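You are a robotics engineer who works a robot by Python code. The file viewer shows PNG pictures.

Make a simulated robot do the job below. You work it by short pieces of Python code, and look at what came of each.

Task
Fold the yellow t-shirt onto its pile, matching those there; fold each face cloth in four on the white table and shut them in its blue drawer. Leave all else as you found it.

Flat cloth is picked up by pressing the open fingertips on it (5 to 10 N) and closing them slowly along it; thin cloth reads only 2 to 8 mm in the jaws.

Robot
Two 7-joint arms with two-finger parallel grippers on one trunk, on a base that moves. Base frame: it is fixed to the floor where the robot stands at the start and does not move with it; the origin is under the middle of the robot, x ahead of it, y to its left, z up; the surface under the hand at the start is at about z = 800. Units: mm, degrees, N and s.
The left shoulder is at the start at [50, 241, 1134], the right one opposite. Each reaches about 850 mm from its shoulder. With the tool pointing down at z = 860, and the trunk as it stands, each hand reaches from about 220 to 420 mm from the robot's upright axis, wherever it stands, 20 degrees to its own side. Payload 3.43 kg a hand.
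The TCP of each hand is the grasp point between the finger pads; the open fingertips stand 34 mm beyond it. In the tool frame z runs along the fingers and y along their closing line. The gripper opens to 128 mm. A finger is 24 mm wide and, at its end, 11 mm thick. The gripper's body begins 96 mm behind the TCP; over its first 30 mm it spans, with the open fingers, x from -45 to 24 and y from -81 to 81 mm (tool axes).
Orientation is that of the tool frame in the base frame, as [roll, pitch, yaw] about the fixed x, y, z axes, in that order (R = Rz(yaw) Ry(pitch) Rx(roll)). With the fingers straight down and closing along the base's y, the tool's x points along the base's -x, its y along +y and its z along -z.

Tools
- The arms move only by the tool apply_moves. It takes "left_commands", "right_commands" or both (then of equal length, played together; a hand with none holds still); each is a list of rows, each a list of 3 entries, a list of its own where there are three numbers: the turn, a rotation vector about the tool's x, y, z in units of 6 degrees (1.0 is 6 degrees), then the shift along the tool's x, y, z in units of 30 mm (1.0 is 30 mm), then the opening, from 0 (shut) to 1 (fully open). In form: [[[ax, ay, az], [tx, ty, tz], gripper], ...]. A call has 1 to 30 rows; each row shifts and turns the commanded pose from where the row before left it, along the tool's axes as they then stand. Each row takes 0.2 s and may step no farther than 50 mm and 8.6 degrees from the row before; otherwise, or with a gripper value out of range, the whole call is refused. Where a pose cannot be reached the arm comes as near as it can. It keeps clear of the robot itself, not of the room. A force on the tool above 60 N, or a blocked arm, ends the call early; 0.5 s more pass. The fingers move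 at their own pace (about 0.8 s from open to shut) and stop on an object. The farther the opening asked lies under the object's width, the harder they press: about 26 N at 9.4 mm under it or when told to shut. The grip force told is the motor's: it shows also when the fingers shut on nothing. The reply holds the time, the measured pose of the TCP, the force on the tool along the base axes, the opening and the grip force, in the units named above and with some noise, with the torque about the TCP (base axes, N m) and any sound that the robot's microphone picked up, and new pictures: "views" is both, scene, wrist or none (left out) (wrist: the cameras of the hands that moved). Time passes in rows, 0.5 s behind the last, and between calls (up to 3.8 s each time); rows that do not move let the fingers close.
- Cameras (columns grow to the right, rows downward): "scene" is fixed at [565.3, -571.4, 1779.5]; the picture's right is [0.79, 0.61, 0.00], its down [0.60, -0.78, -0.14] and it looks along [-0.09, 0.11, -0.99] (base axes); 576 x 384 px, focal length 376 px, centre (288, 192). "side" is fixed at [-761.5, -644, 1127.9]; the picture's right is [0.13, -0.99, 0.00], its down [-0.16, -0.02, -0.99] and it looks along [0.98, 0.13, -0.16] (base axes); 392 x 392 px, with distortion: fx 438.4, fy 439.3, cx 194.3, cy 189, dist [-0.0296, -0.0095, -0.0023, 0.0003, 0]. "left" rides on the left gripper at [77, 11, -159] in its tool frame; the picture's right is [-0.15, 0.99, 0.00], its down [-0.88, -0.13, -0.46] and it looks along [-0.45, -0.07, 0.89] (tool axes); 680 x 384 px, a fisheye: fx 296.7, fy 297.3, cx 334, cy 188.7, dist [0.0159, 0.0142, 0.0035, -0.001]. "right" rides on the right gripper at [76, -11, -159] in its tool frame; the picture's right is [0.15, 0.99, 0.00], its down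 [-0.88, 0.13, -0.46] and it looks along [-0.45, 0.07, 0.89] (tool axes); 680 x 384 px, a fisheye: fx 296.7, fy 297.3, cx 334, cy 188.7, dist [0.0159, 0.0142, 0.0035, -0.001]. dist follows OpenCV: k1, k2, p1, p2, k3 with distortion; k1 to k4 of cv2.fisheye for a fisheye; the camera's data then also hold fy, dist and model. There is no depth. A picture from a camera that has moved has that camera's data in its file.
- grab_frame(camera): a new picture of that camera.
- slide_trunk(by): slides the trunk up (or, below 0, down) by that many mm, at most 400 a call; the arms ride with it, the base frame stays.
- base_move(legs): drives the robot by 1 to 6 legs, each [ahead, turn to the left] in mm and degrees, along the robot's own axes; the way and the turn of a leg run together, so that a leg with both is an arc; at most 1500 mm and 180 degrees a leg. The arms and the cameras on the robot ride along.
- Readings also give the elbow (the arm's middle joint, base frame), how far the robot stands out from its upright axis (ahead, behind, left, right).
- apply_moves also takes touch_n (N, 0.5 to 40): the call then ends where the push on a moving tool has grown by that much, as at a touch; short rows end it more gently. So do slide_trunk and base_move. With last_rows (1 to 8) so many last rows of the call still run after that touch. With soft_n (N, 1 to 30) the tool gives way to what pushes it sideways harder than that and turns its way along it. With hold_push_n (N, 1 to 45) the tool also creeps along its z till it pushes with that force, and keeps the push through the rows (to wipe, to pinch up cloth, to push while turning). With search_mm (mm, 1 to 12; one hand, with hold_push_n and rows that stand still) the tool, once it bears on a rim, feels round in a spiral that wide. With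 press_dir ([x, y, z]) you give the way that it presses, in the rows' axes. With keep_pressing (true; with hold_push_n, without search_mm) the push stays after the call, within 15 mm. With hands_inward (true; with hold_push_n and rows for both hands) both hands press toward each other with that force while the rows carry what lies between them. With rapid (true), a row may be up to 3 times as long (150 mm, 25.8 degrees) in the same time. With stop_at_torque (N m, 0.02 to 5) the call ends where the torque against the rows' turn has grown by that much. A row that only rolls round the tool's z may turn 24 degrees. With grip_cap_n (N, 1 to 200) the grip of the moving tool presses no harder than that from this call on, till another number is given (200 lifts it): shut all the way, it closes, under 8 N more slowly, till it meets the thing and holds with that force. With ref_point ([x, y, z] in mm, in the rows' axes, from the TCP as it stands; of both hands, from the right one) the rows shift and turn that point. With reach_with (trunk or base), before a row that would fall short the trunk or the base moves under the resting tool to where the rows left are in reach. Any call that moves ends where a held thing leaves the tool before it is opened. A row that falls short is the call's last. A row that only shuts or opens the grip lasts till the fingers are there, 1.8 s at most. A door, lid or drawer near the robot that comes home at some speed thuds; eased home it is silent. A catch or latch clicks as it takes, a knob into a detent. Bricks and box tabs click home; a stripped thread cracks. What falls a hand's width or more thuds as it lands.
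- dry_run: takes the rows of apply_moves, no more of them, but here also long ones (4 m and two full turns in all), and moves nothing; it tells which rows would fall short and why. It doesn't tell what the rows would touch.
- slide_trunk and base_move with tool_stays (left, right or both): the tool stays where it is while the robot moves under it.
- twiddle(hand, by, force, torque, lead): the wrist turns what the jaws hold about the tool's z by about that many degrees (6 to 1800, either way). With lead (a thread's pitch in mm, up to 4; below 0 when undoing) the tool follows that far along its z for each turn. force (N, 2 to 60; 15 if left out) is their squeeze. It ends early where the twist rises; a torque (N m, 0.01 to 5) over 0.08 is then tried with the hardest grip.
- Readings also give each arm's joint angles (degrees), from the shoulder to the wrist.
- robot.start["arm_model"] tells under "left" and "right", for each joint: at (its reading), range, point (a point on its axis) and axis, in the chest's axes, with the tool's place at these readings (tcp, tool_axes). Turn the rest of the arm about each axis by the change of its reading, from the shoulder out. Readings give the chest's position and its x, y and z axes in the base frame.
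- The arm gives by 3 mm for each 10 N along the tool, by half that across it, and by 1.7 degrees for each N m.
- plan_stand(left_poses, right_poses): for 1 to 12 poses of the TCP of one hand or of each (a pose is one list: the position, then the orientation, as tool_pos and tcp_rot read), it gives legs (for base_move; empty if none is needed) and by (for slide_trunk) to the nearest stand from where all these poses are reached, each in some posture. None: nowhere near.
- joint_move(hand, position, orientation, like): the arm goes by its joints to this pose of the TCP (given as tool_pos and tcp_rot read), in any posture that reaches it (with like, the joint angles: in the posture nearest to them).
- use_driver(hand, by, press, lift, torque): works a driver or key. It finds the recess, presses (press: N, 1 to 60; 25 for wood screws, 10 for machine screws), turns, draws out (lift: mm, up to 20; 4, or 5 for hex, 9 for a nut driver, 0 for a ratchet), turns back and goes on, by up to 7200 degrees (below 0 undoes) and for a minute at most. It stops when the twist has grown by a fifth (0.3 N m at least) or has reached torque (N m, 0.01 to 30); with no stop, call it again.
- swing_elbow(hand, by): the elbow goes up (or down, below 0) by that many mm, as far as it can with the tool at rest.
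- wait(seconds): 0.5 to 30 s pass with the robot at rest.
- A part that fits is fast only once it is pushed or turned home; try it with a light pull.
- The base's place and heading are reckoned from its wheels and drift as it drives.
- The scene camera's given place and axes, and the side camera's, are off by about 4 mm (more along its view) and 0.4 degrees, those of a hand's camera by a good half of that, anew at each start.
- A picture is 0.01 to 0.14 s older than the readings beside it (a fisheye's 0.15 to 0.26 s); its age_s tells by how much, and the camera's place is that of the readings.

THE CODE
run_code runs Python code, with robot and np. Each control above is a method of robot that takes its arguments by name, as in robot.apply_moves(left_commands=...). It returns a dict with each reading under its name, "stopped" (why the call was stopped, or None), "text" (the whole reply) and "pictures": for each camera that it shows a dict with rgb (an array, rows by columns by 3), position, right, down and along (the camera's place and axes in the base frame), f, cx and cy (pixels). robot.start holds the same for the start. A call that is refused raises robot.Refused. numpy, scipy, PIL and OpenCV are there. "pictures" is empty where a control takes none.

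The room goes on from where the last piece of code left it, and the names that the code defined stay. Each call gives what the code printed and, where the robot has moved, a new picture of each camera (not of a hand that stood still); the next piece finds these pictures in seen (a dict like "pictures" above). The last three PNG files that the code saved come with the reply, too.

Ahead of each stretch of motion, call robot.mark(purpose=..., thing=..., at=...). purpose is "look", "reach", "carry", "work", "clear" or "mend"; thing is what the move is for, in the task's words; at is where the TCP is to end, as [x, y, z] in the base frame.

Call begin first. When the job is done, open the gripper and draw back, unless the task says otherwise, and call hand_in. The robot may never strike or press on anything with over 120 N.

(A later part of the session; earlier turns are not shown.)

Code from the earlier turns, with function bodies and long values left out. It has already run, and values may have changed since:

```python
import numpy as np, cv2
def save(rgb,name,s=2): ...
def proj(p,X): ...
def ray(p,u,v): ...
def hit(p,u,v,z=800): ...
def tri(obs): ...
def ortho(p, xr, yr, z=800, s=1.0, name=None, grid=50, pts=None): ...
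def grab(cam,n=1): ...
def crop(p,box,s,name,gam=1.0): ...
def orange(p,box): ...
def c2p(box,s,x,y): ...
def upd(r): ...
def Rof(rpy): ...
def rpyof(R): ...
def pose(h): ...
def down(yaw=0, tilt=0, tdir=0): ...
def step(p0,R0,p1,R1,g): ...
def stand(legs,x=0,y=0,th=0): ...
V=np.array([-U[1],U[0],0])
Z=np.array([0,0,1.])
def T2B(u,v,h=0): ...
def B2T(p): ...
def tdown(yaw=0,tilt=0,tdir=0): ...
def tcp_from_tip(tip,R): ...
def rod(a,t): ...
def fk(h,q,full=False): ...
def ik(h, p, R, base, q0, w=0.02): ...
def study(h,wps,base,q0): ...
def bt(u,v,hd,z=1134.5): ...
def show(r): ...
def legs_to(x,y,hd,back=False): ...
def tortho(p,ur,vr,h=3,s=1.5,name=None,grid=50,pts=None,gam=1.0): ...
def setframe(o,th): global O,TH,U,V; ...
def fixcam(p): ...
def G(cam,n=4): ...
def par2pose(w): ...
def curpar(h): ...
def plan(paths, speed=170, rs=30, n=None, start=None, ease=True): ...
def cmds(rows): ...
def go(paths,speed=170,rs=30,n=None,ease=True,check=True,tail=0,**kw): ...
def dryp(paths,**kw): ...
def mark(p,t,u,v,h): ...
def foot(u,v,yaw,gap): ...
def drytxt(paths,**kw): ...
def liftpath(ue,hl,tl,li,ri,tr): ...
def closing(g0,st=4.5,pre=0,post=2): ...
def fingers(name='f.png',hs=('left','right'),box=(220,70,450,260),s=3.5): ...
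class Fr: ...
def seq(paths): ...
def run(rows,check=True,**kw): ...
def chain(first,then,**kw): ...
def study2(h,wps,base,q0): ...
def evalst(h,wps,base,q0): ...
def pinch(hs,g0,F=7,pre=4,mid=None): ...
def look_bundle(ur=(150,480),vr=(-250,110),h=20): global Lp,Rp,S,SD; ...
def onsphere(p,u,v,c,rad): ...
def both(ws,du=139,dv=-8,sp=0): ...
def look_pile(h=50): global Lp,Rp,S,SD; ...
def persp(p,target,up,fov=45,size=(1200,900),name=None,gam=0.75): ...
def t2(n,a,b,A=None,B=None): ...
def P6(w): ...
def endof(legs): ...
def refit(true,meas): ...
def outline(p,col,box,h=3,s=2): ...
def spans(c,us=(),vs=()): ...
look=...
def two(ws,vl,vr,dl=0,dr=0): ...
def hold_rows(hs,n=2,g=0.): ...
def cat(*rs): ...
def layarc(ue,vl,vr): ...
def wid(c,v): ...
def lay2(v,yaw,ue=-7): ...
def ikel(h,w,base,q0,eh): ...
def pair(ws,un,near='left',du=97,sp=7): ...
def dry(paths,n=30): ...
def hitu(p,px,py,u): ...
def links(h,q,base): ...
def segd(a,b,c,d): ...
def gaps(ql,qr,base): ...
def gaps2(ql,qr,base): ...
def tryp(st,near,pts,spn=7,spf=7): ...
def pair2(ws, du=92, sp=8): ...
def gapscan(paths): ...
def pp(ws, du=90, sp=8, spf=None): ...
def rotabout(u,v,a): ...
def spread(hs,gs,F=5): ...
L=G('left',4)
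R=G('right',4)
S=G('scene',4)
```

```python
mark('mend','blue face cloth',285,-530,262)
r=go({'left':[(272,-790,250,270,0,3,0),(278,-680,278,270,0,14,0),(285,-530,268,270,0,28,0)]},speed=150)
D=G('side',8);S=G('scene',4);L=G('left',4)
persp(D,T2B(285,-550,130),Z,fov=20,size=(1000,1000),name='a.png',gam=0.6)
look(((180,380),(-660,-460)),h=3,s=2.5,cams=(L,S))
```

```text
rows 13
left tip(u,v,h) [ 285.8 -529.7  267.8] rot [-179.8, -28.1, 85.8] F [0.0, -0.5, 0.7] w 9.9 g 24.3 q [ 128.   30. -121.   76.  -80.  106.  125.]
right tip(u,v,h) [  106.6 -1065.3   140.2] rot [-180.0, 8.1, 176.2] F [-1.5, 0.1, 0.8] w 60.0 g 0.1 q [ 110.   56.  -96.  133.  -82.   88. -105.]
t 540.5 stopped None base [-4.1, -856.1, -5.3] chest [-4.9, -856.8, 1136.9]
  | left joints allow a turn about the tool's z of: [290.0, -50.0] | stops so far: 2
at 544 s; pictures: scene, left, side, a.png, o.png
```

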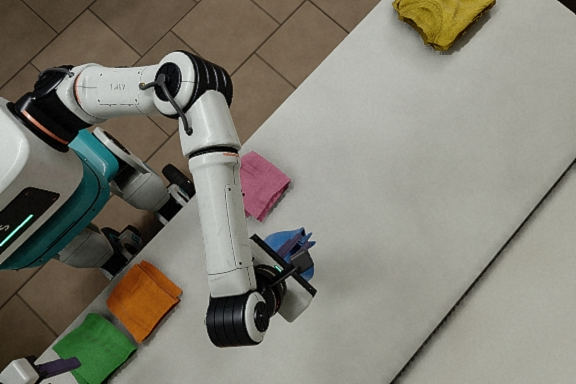

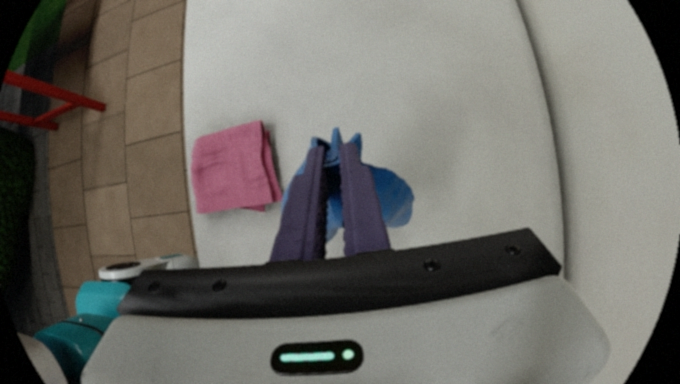

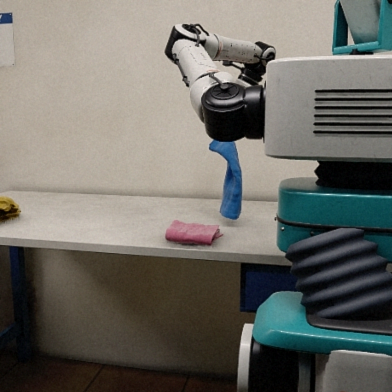

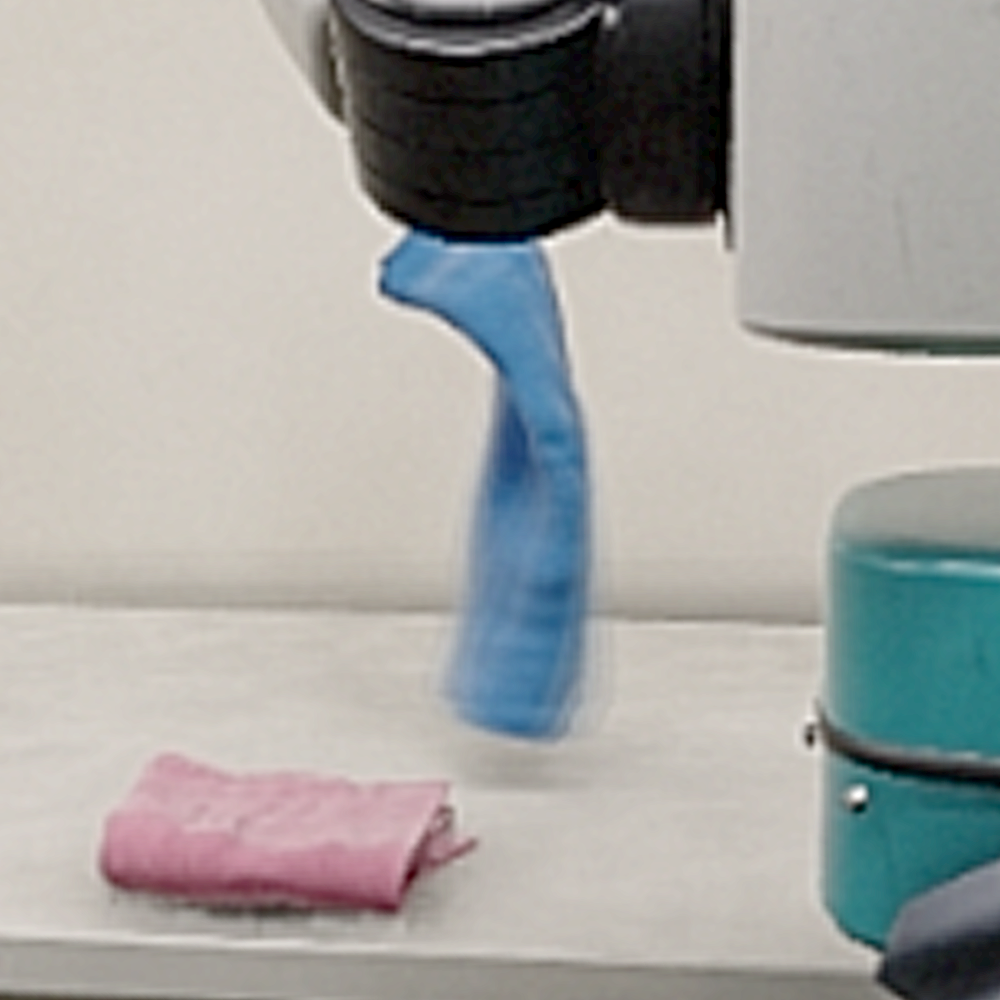

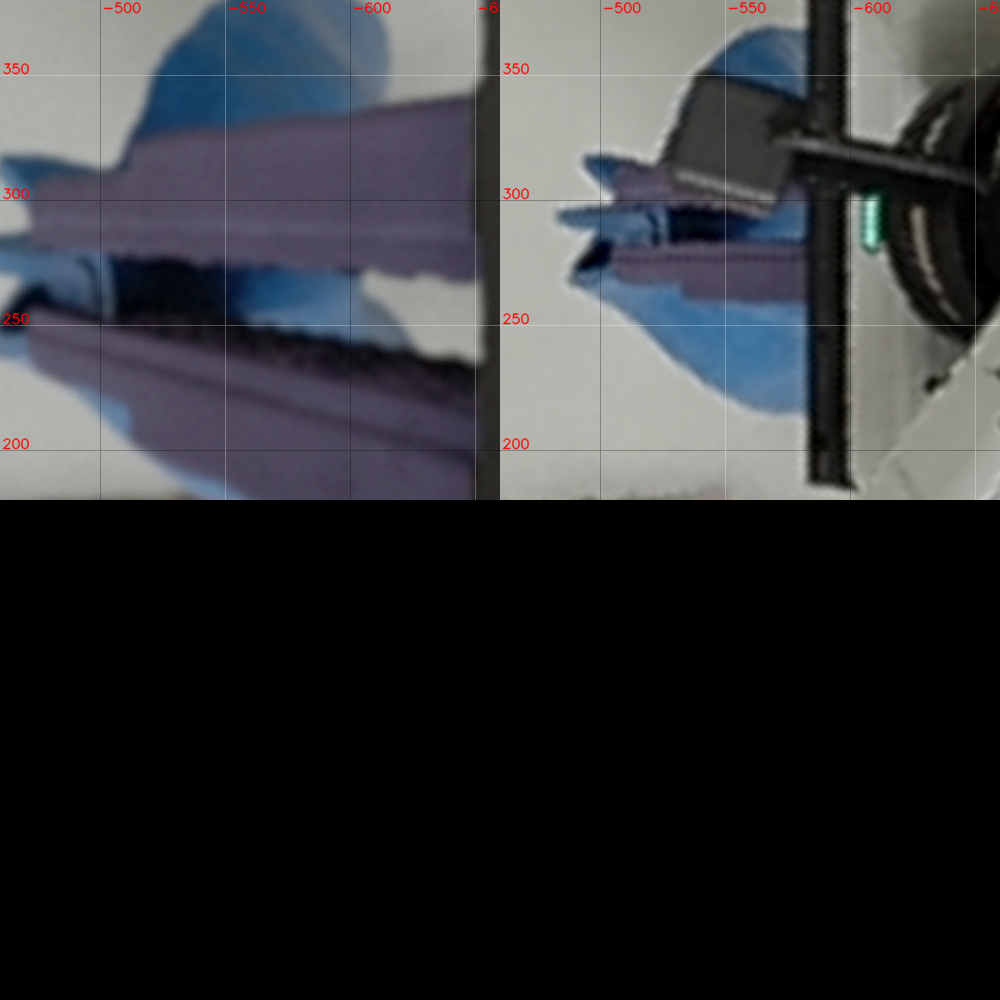

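```python
r=upd(robot.wait(seconds=3))
D=G('side',3); persp(D,T2B(285,-550,130),Z,fov=20,size=(800,800),name='a.png',gam=0.6)
mark('mend','blue face cloth',280,-880,150)
rows=seq({'left':[(285,-590,260,270,0,28,0),(283,-724,203,270,0,27,0),(281,-815,165,270,0,20,0),(280,-860,152,270,0,13,0),(280,-878,149,270,0,8,0)]})
print([np.round(np.linalg.norm(x[1])*30) for x in rows['left']])
r=run(rows,rapid=True)
L=G('left',4);R=G('right',4);S=G('scene',4)
look(((170,370),(-950,-750)),h=3,s=3,cams=(L,R,S))
persp(R,T2B(270,-860,45),Z,fov=36,size=(1100,800),name='b.png',gam=0.6);
```

```text
[np.float64(61.0), np.float64(145.0), np.float64(94.0), np.float64(43.0), np.float64(15.0)]
rows 5
left tip(u,v,h) [ 279.4 -878.7  150.1] rot [-179.9, -7.6, 86.0] F [0.8, 0.8, -0.9] w 9.9 g 24.2 q [ 109.   -5. -108.   55.  -67.   92.  147.]
right tip(u,v,h) [  106.6 -1065.1   140.3] rot [-180.0, 8.1, 176.2] F [-1.0, 0.0, 0.4] w 60.0 g 0.1 q [ 110.   56.  -96.  133.  -82.   88. -105.]
t 548.7 stopped None base [-4.1, -856.1, -5.3] chest [-4.9, -856.6, 1137.1]
  | left joints allow a turn about the tool's z of: [320.0, -30.0] | stops so far: 2
at 549 s; pictures: scene, left, side, a.png, o.png, b.png
```

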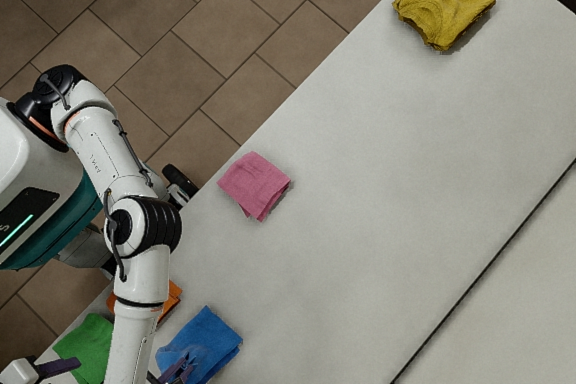

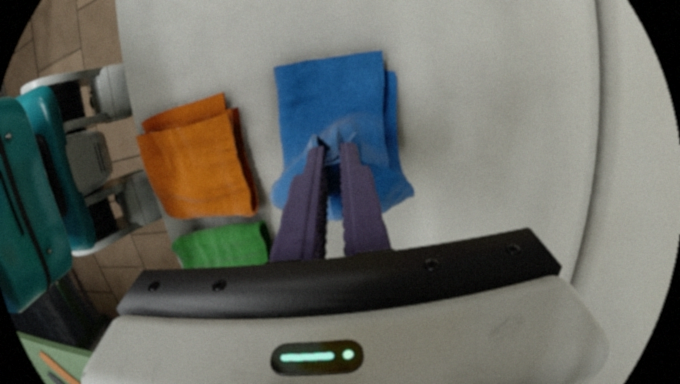

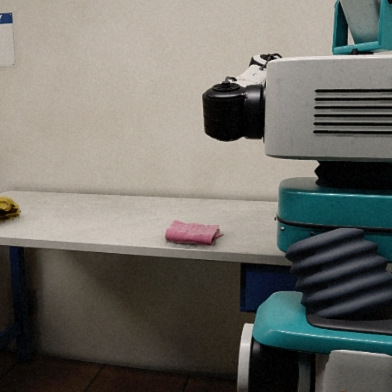

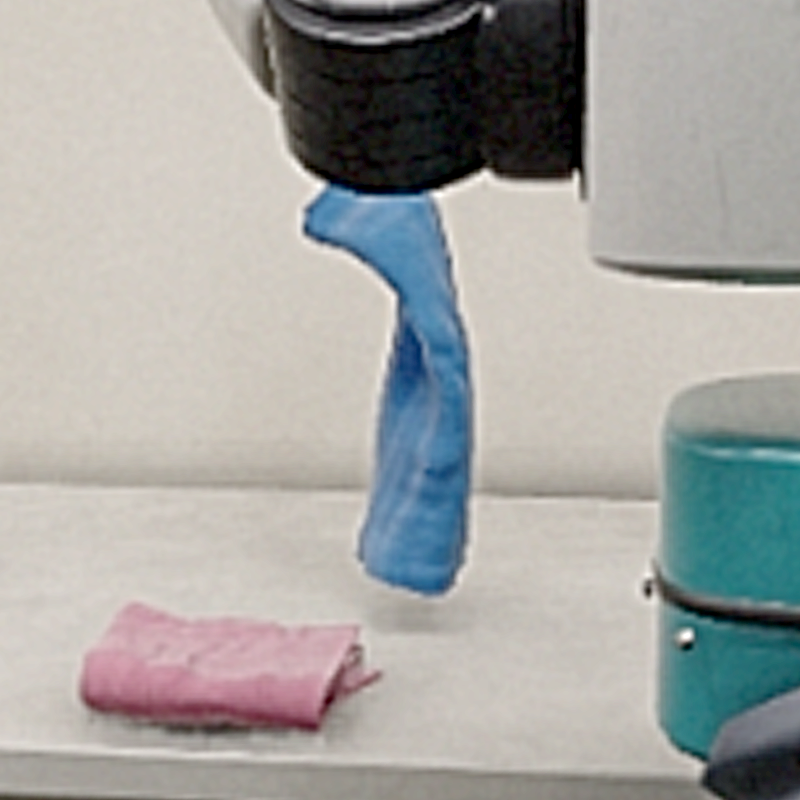

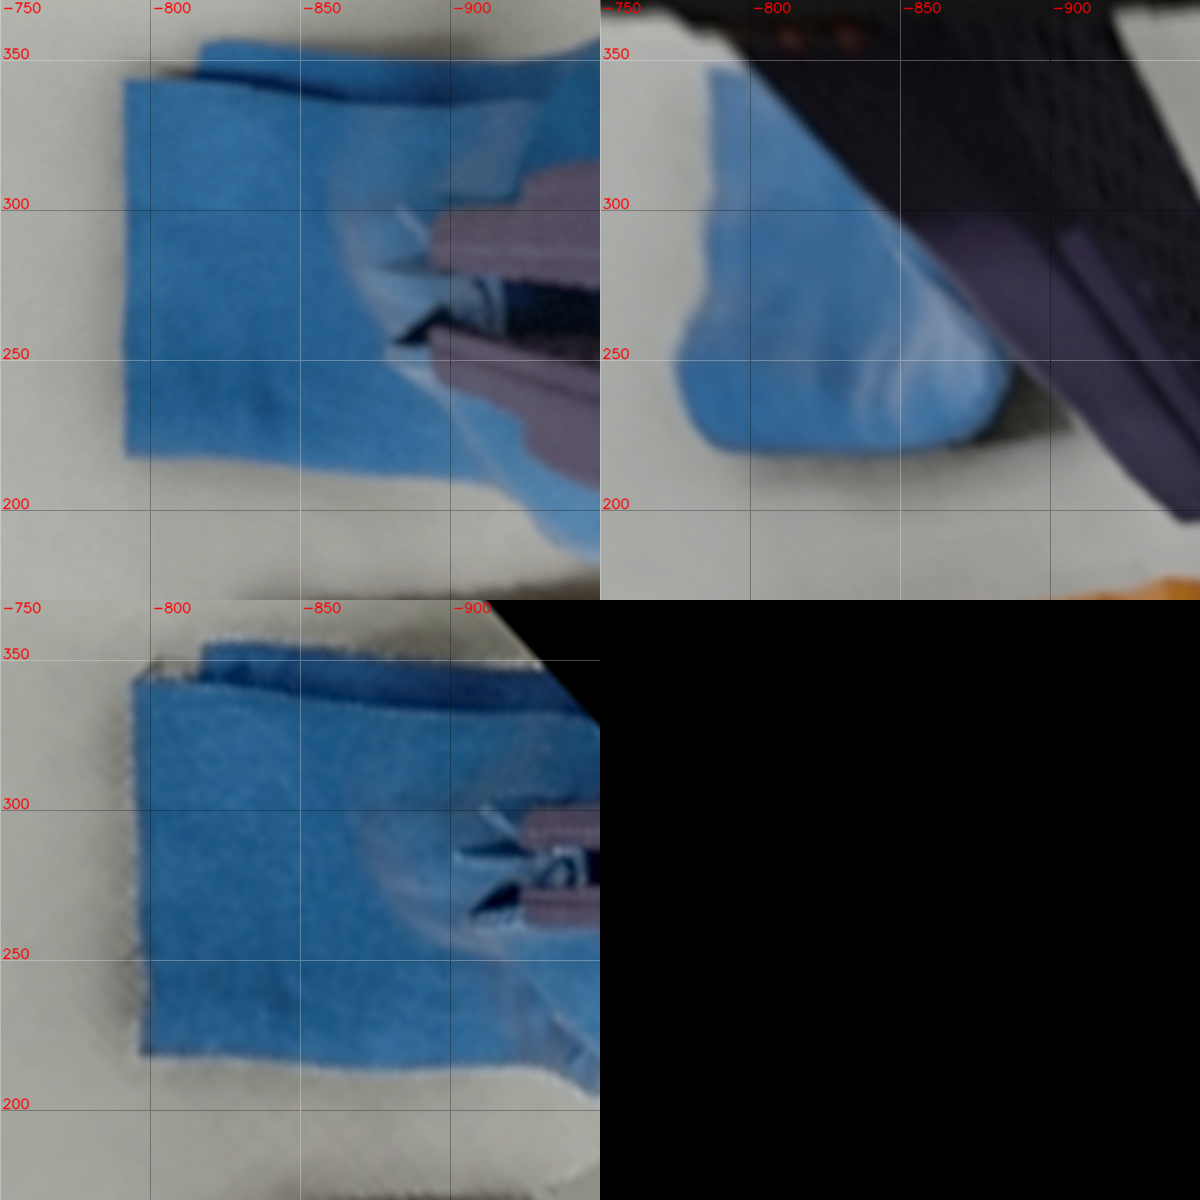

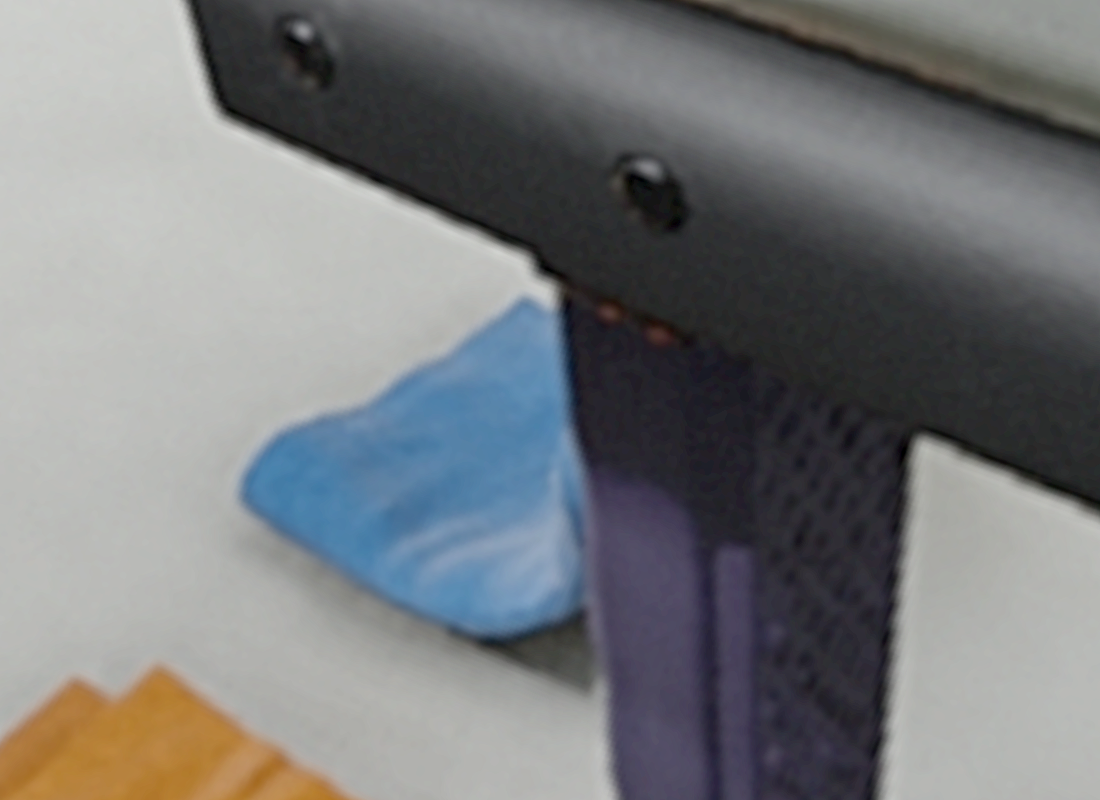

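```python
L=G('left',12);S=G('scene',12)
persp(L,T2B(335,-830,5),V,fov=20,size=(1000,900),name='a.png',gam=0.5)
persp(S,T2B(335,-830,5),V,fov=7,size=(1000,900),name='b.png',gam=0.5);
```

```text
at 549 s; pictures: a.png, b.png
```

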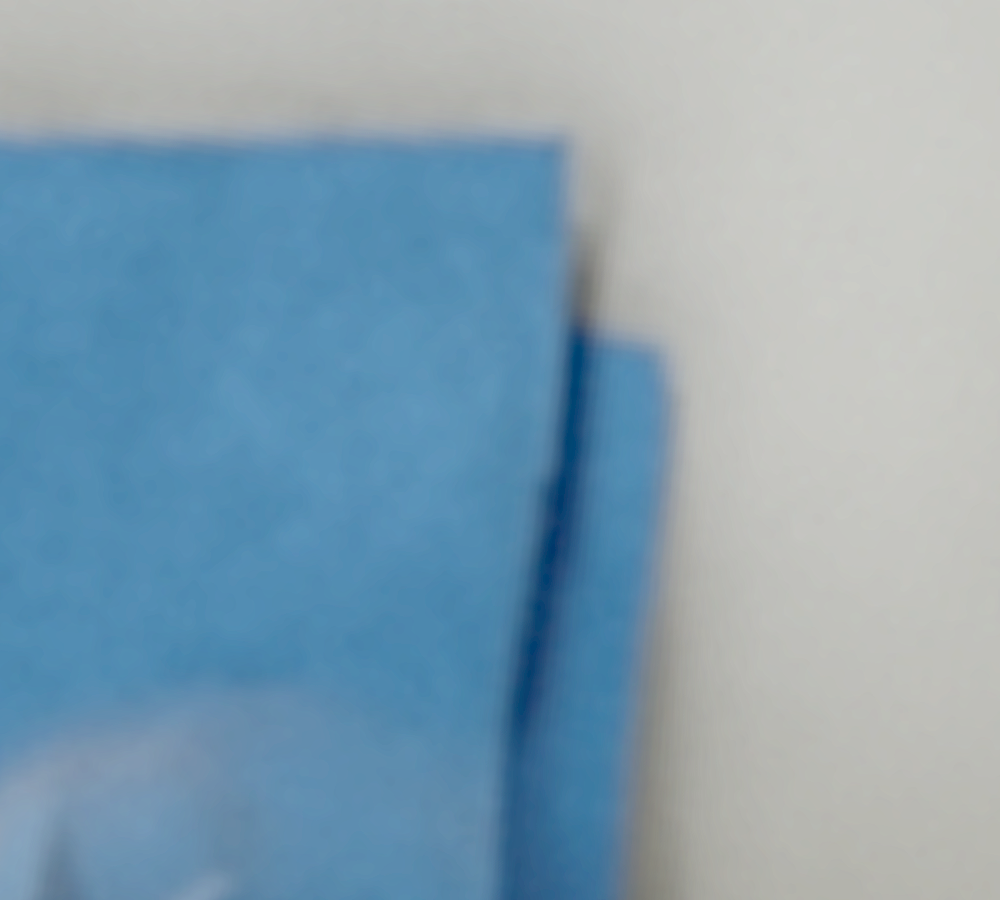

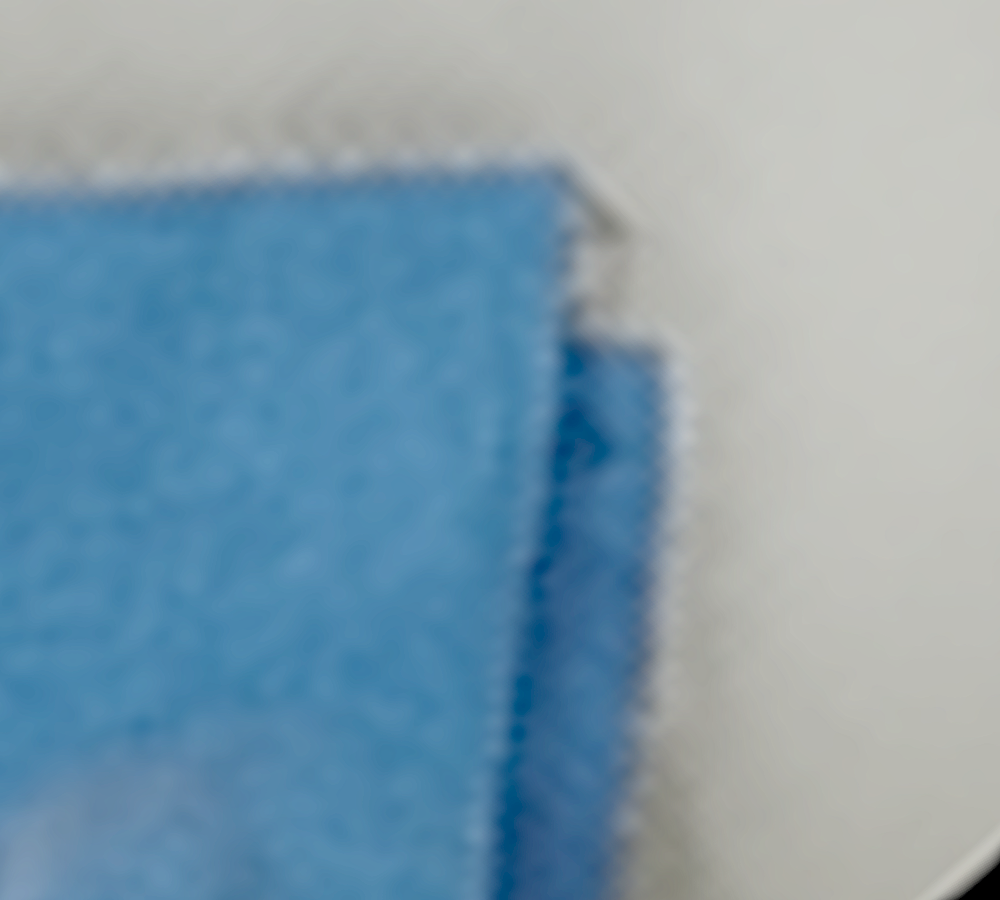

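```python
mark('mend','blue face cloth',280,-845,62)
r=go({'left':[(280,-905,124,270,0,4,0),(280,-910,100,270,0,0,0),(280,-882,84,270,0,0,0),(280,-845,62,270,0,0,0)]},speed=70)
L=G('left',4);R=G('right',4);S=G('scene',4)
look(((180,380),(-960,-760)),h=3,s=3,cams=(L,R,S))
persp(R,T2B(270,-860,45),Z,fov=36,size=(1100,800),name='b.png',gam=0.6);
```

```text
rows 12
left tip(u,v,h) [ 280.  -844.7   61.9] rot [179.6, -0.2, 85.9] F [-0.4, -0.2, 0.7] w 9.9 g 24.5 q [ 102.    8. -111.   71.  -72.   76.  150.]
right tip(u,v,h) [  106.6 -1065.3   140.2] rot [-180.0, 8.1, 176.2] F [-1.3, -0.3, 0.5] w 60.0 g 0.2 q [ 110.   56.  -96.  133.  -82.   88. -105.]
t 551.6 stopped None base [-4.1, -856.1, -5.3] chest [-4.9, -856.7, 1137.1]
  | left joints allow a turn about the tool's z of: [320.0, -20.0] | stops so far: 2
at 552 s; pictures: scene, left, side, o.png, b.png
```

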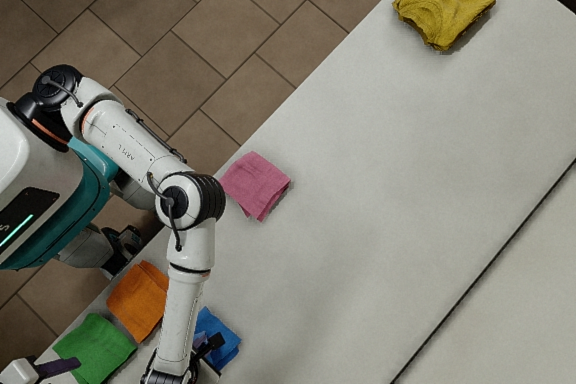

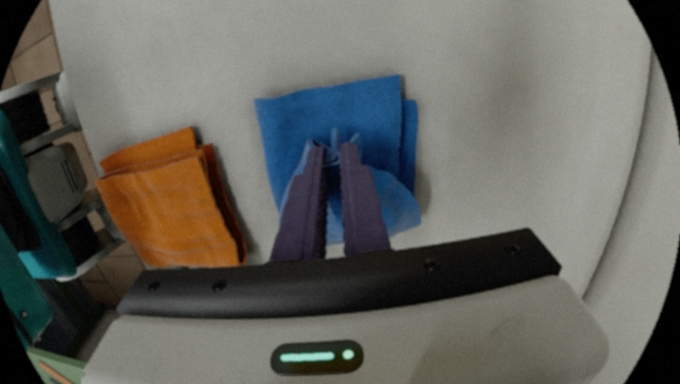

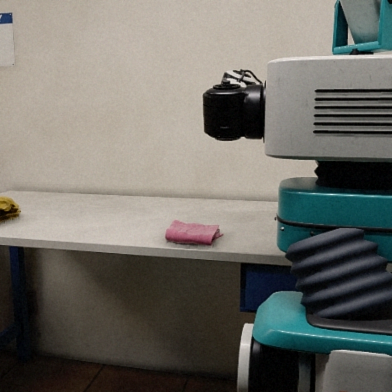

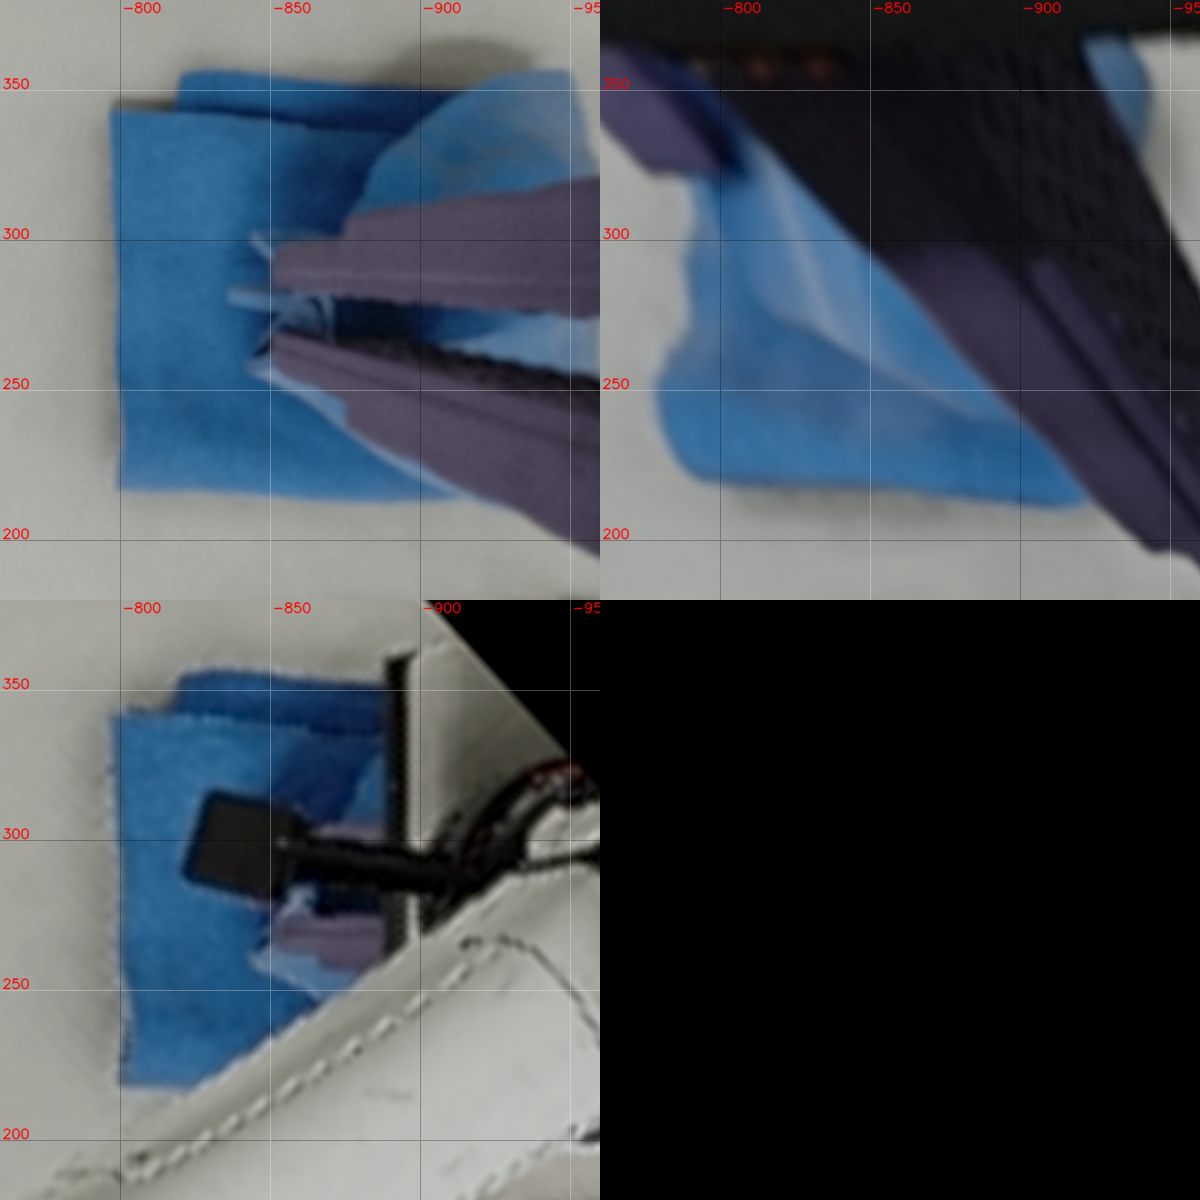

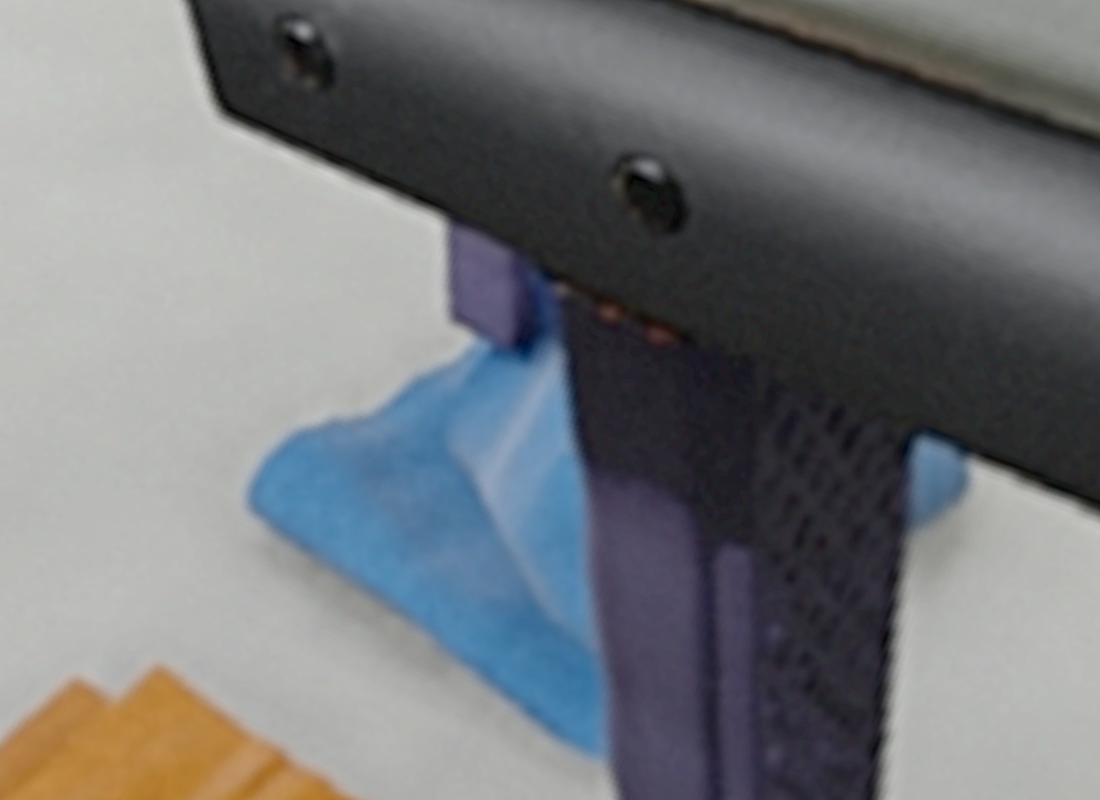

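```python
mark('mend','blue face cloth',286,-807,18)
r=go({'left':[(290,-822,54,270,0,0,0),(295,-808,44,270,0,0,0),(290,-807,30,270,0,0,0),(286,-807,19,270,0,0,0)]},speed=50)
L=G('left',4);R=G('right',4)
look(((180,380),(-960,-760)),h=8,s=3,cams=(L,R))
crop(L,(160,60,500,260),3.2,'b.png',0.6);
```

```text
rows 10
left tip(u,v,h) [ 287.  -806.9   20.7] rot [-180.0, -0.1, 85.9] F [1.1, 0.6, 4.4] w 9.9 g 24.1 q [  99.   13. -113.   73.  -75.   73.  147.]
right tip(u,v,h) [  106.4 -1065.2   140.2] rot [-180.0, 8.1, 176.2] F [-1.3, -0.2, 0.6] w 60.0 g 0.1 q [ 110.   56.  -96.  133.  -82.   88. -105.]
t 554.5 stopped None base [-4.1, -856.1, -5.3] chest [-5.1, -856.7, 1137.2]
  | left joints allow a turn about the tool's z of: [320.0, -40.0] | stops so far: 2
at 554 s; pictures: scene, left, side, o.png, b.png
```

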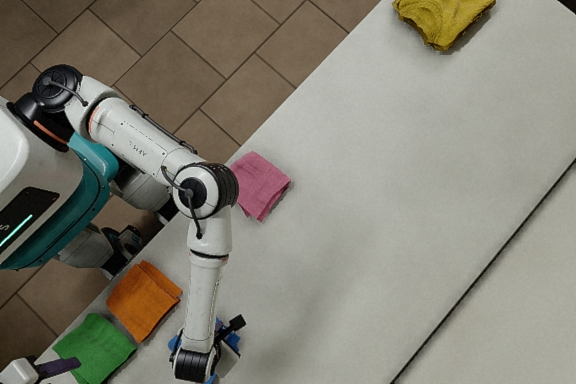

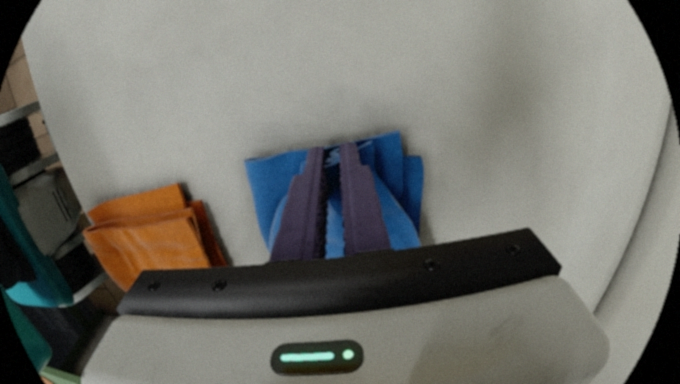

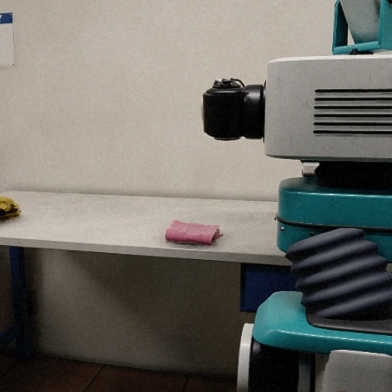

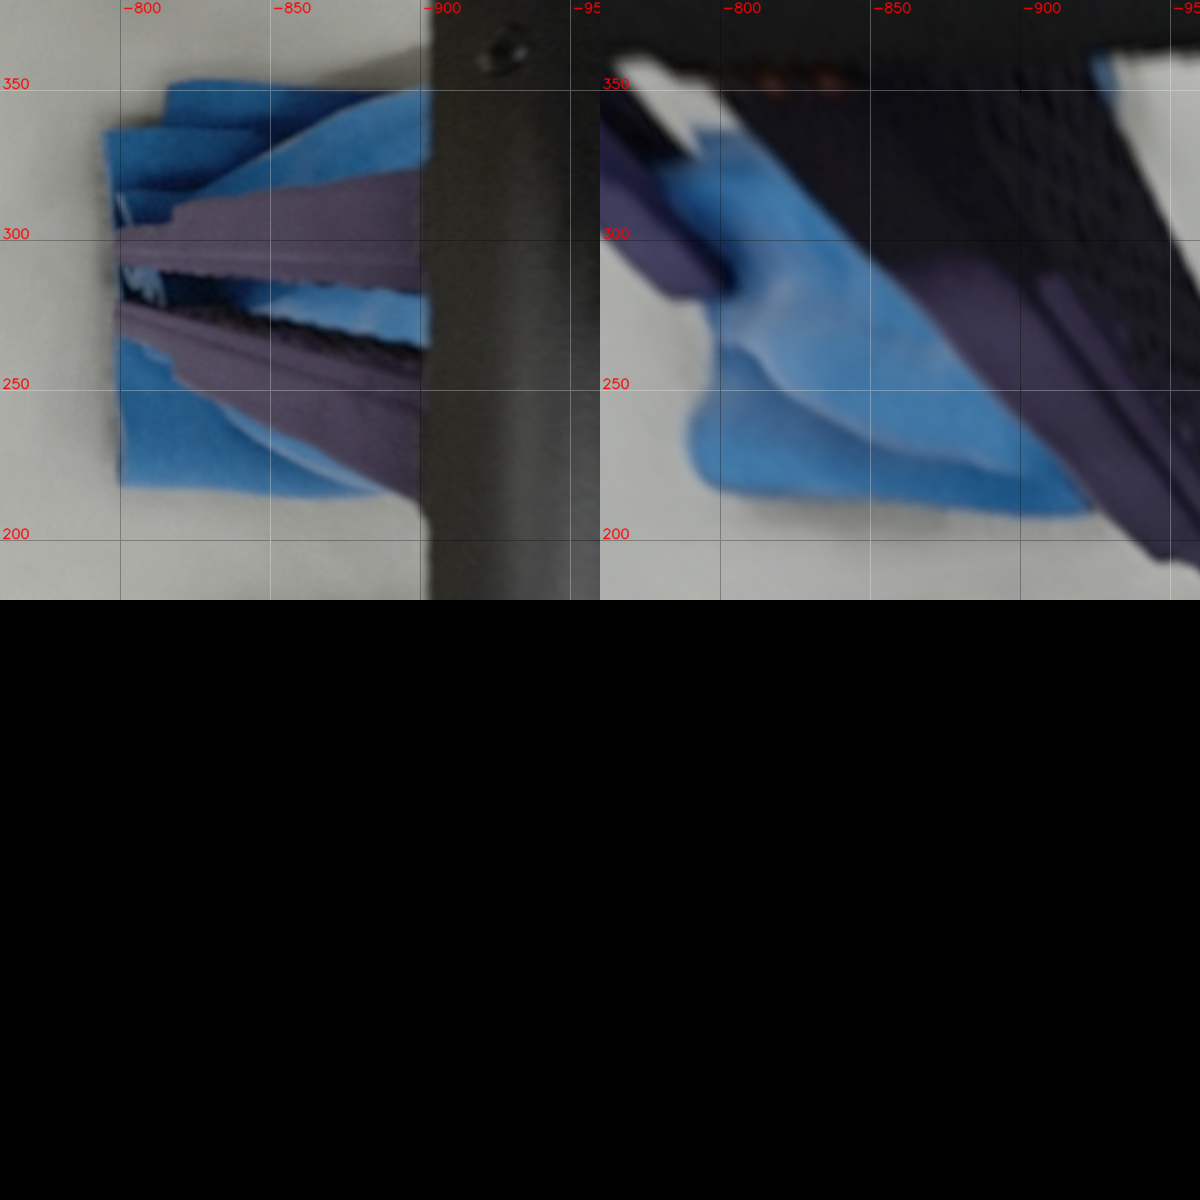

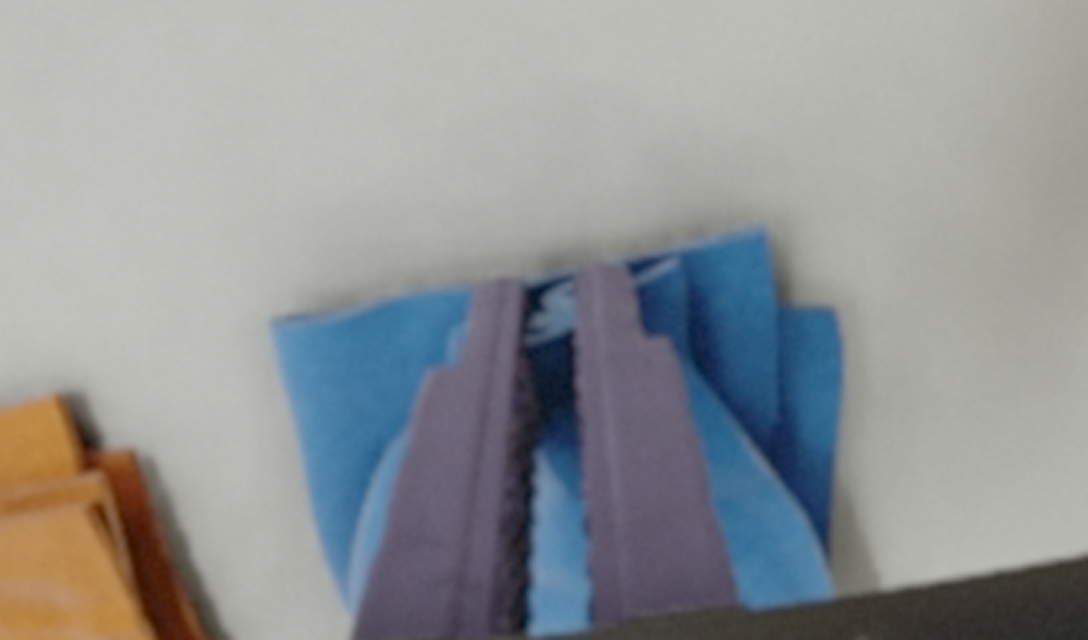

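```python
r=go({'left':[(289,-807,36,270,0,0,0),(296,-807,34,270,0,0,0),(299,-807,24,270,0,0,0),(298,-807,17,270,0,0,0)]},speed=45,ease=False)
L=G('left',4);R=G('right',4)
look(((180,380),(-960,-760)),h=8,s=3,cams=(L,R))
crop(L,(160,60,500,260),3.2,'b.png',0.6);
```

```text
rows 5
left tip(u,v,h) [ 297.9 -807.5   17.9] rot [-179.9, -0.1, 85.9] F [-0.8, 0.4, 4.4] w 9.9 g 24.9 q [  98.   12. -113.   69.  -75.   73.  145.]
right tip(u,v,h) [  106.3 -1065.3   140.4] rot [-180.0, 8.1, 176.2] F [-1.3, -0.3, 0.6] w 60.0 g 0.2 q [ 110.   56.  -96.  133.  -82.   88. -105.]
t 555.8 stopped None base [-4.1, -856.1, -5.3] chest [-5.3, -856.8, 1137.2]
  | left joints allow a turn about the tool's z of: [310.0, -30.0] | stops so far: 2
at 556 s; pictures: scene, left, side, o.png, b.png
```

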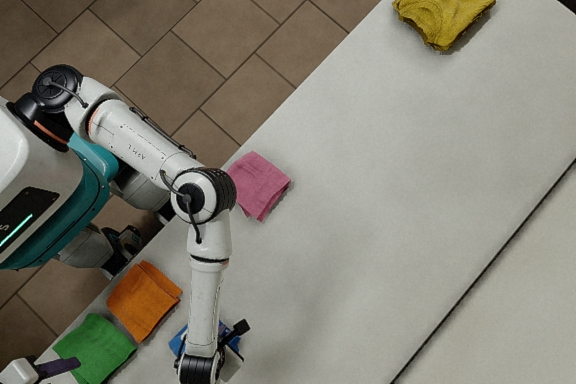

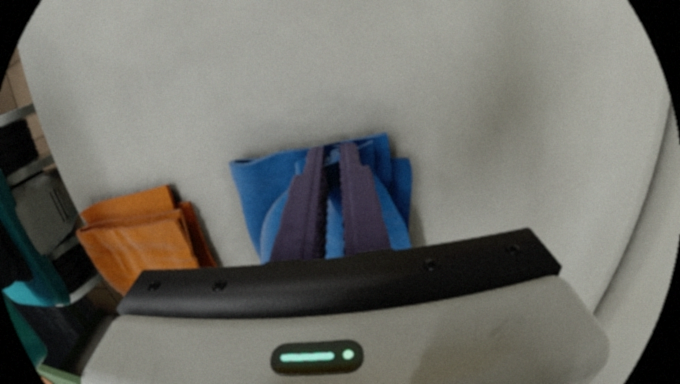

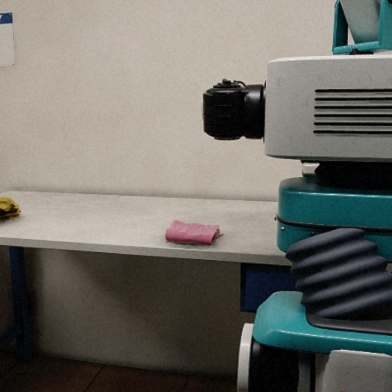

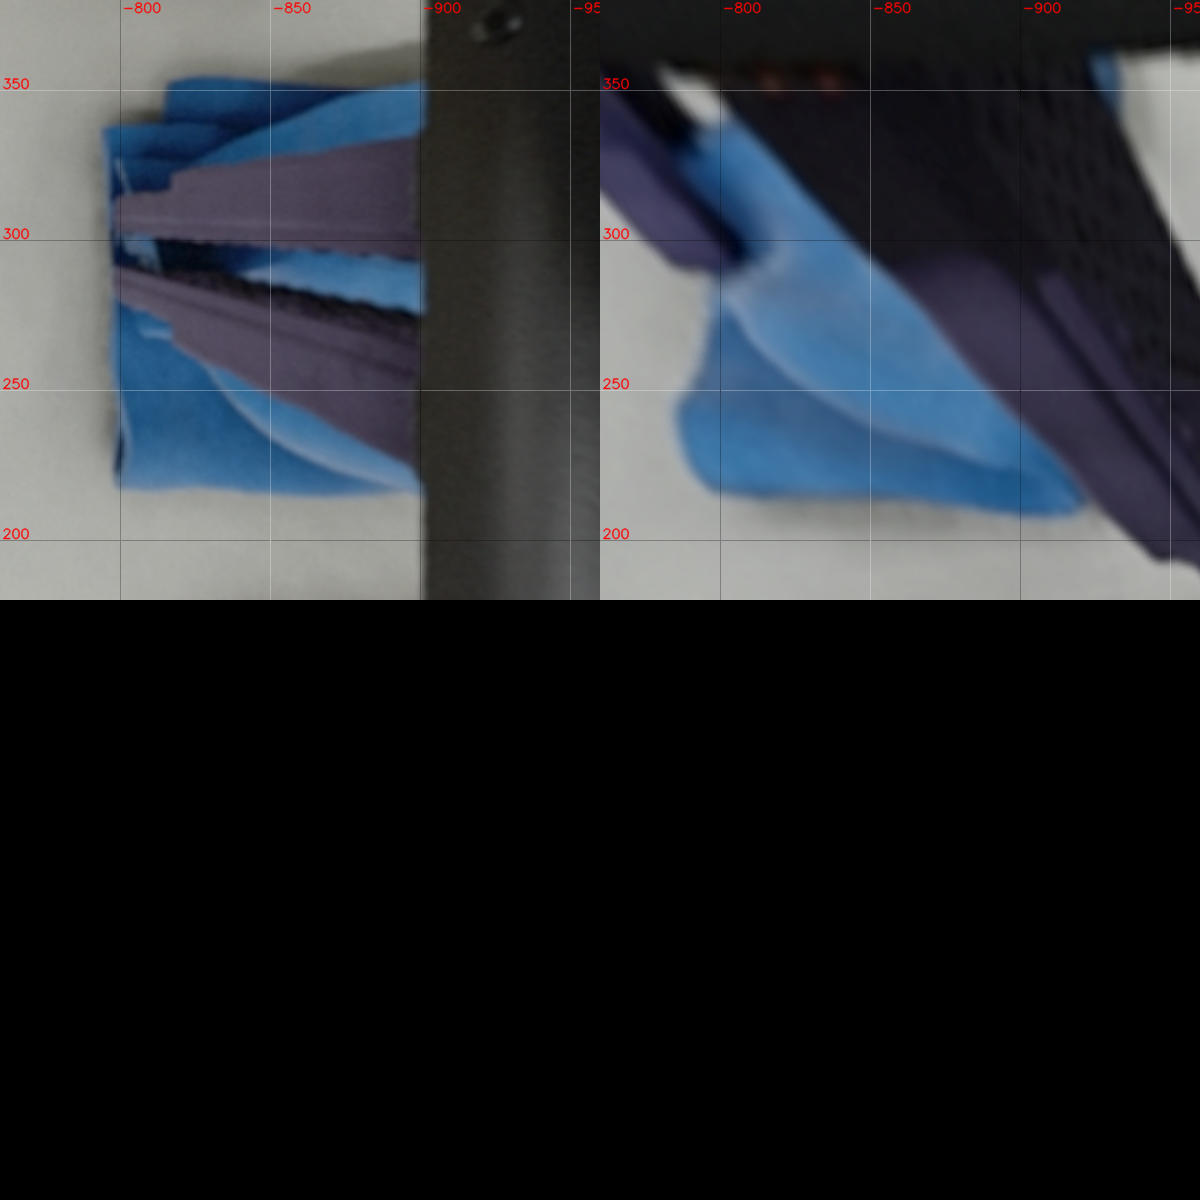

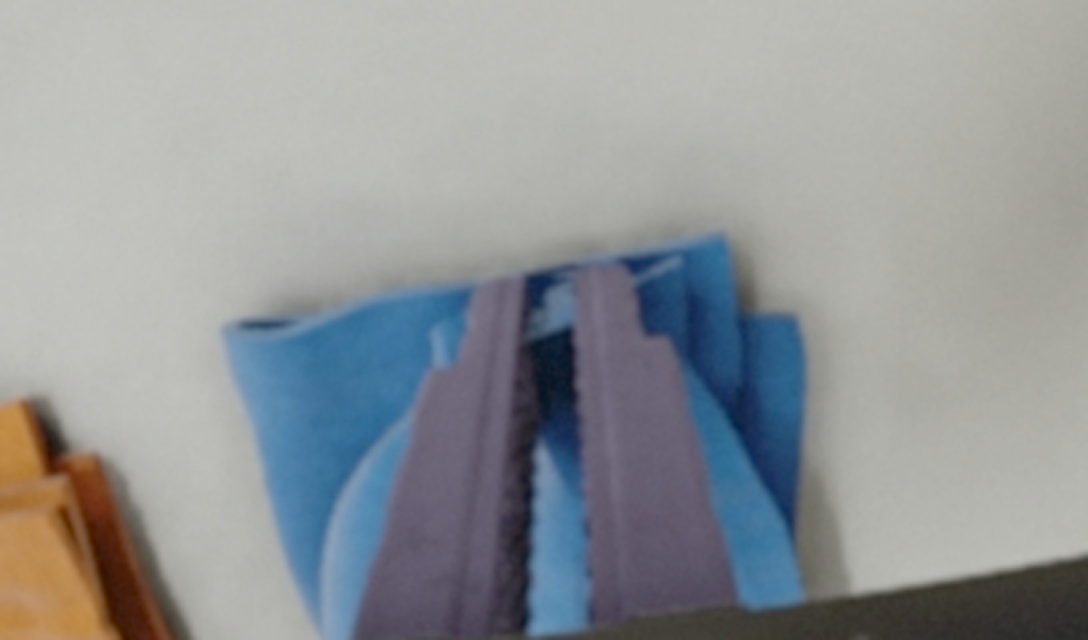

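```python
r=go({'left':[(294,-809,36,270,0,0,0),(287,-812,52,270,0,0,0)]},speed=50,ease=False)
L=G('left',8);R=G('right',8)
persp(L,T2B(287,-815,35),V,fov=38,size=(1100,800),name='a.png',gam=0.5)
persp(R,T2B(270,-840,35),Z,fov=28,size=(1100,800),name='b.png',gam=0.6);
```

```text
rows 4
left tip(u,v,h) [ 286.3 -811.2   49.2] rot [-179.8, -0.3, 85.9] F [-1.0, 0.7, -1.4] w 9.9 g 24.3 q [ 102.   12. -113.   73.  -72.   75.  147.]
right tip(u,v,h) [  106.6 -1065.3   140.3] rot [-180.0, 8.1, 176.2] F [-1.2, -0.3, 0.6] w 60.0 g 0.0 q [ 110.   56.  -96.  133.  -82.   88. -105.]
t 557.0 stopped None base [-4.1, -856.1, -5.3] chest [-5.0, -856.8, 1136.9]
  | left joints allow a turn about the tool's z of: [320.0, -40.0] | stops so far: 2
at 557 s; pictures: scene, left, side, a.png, b.png
```

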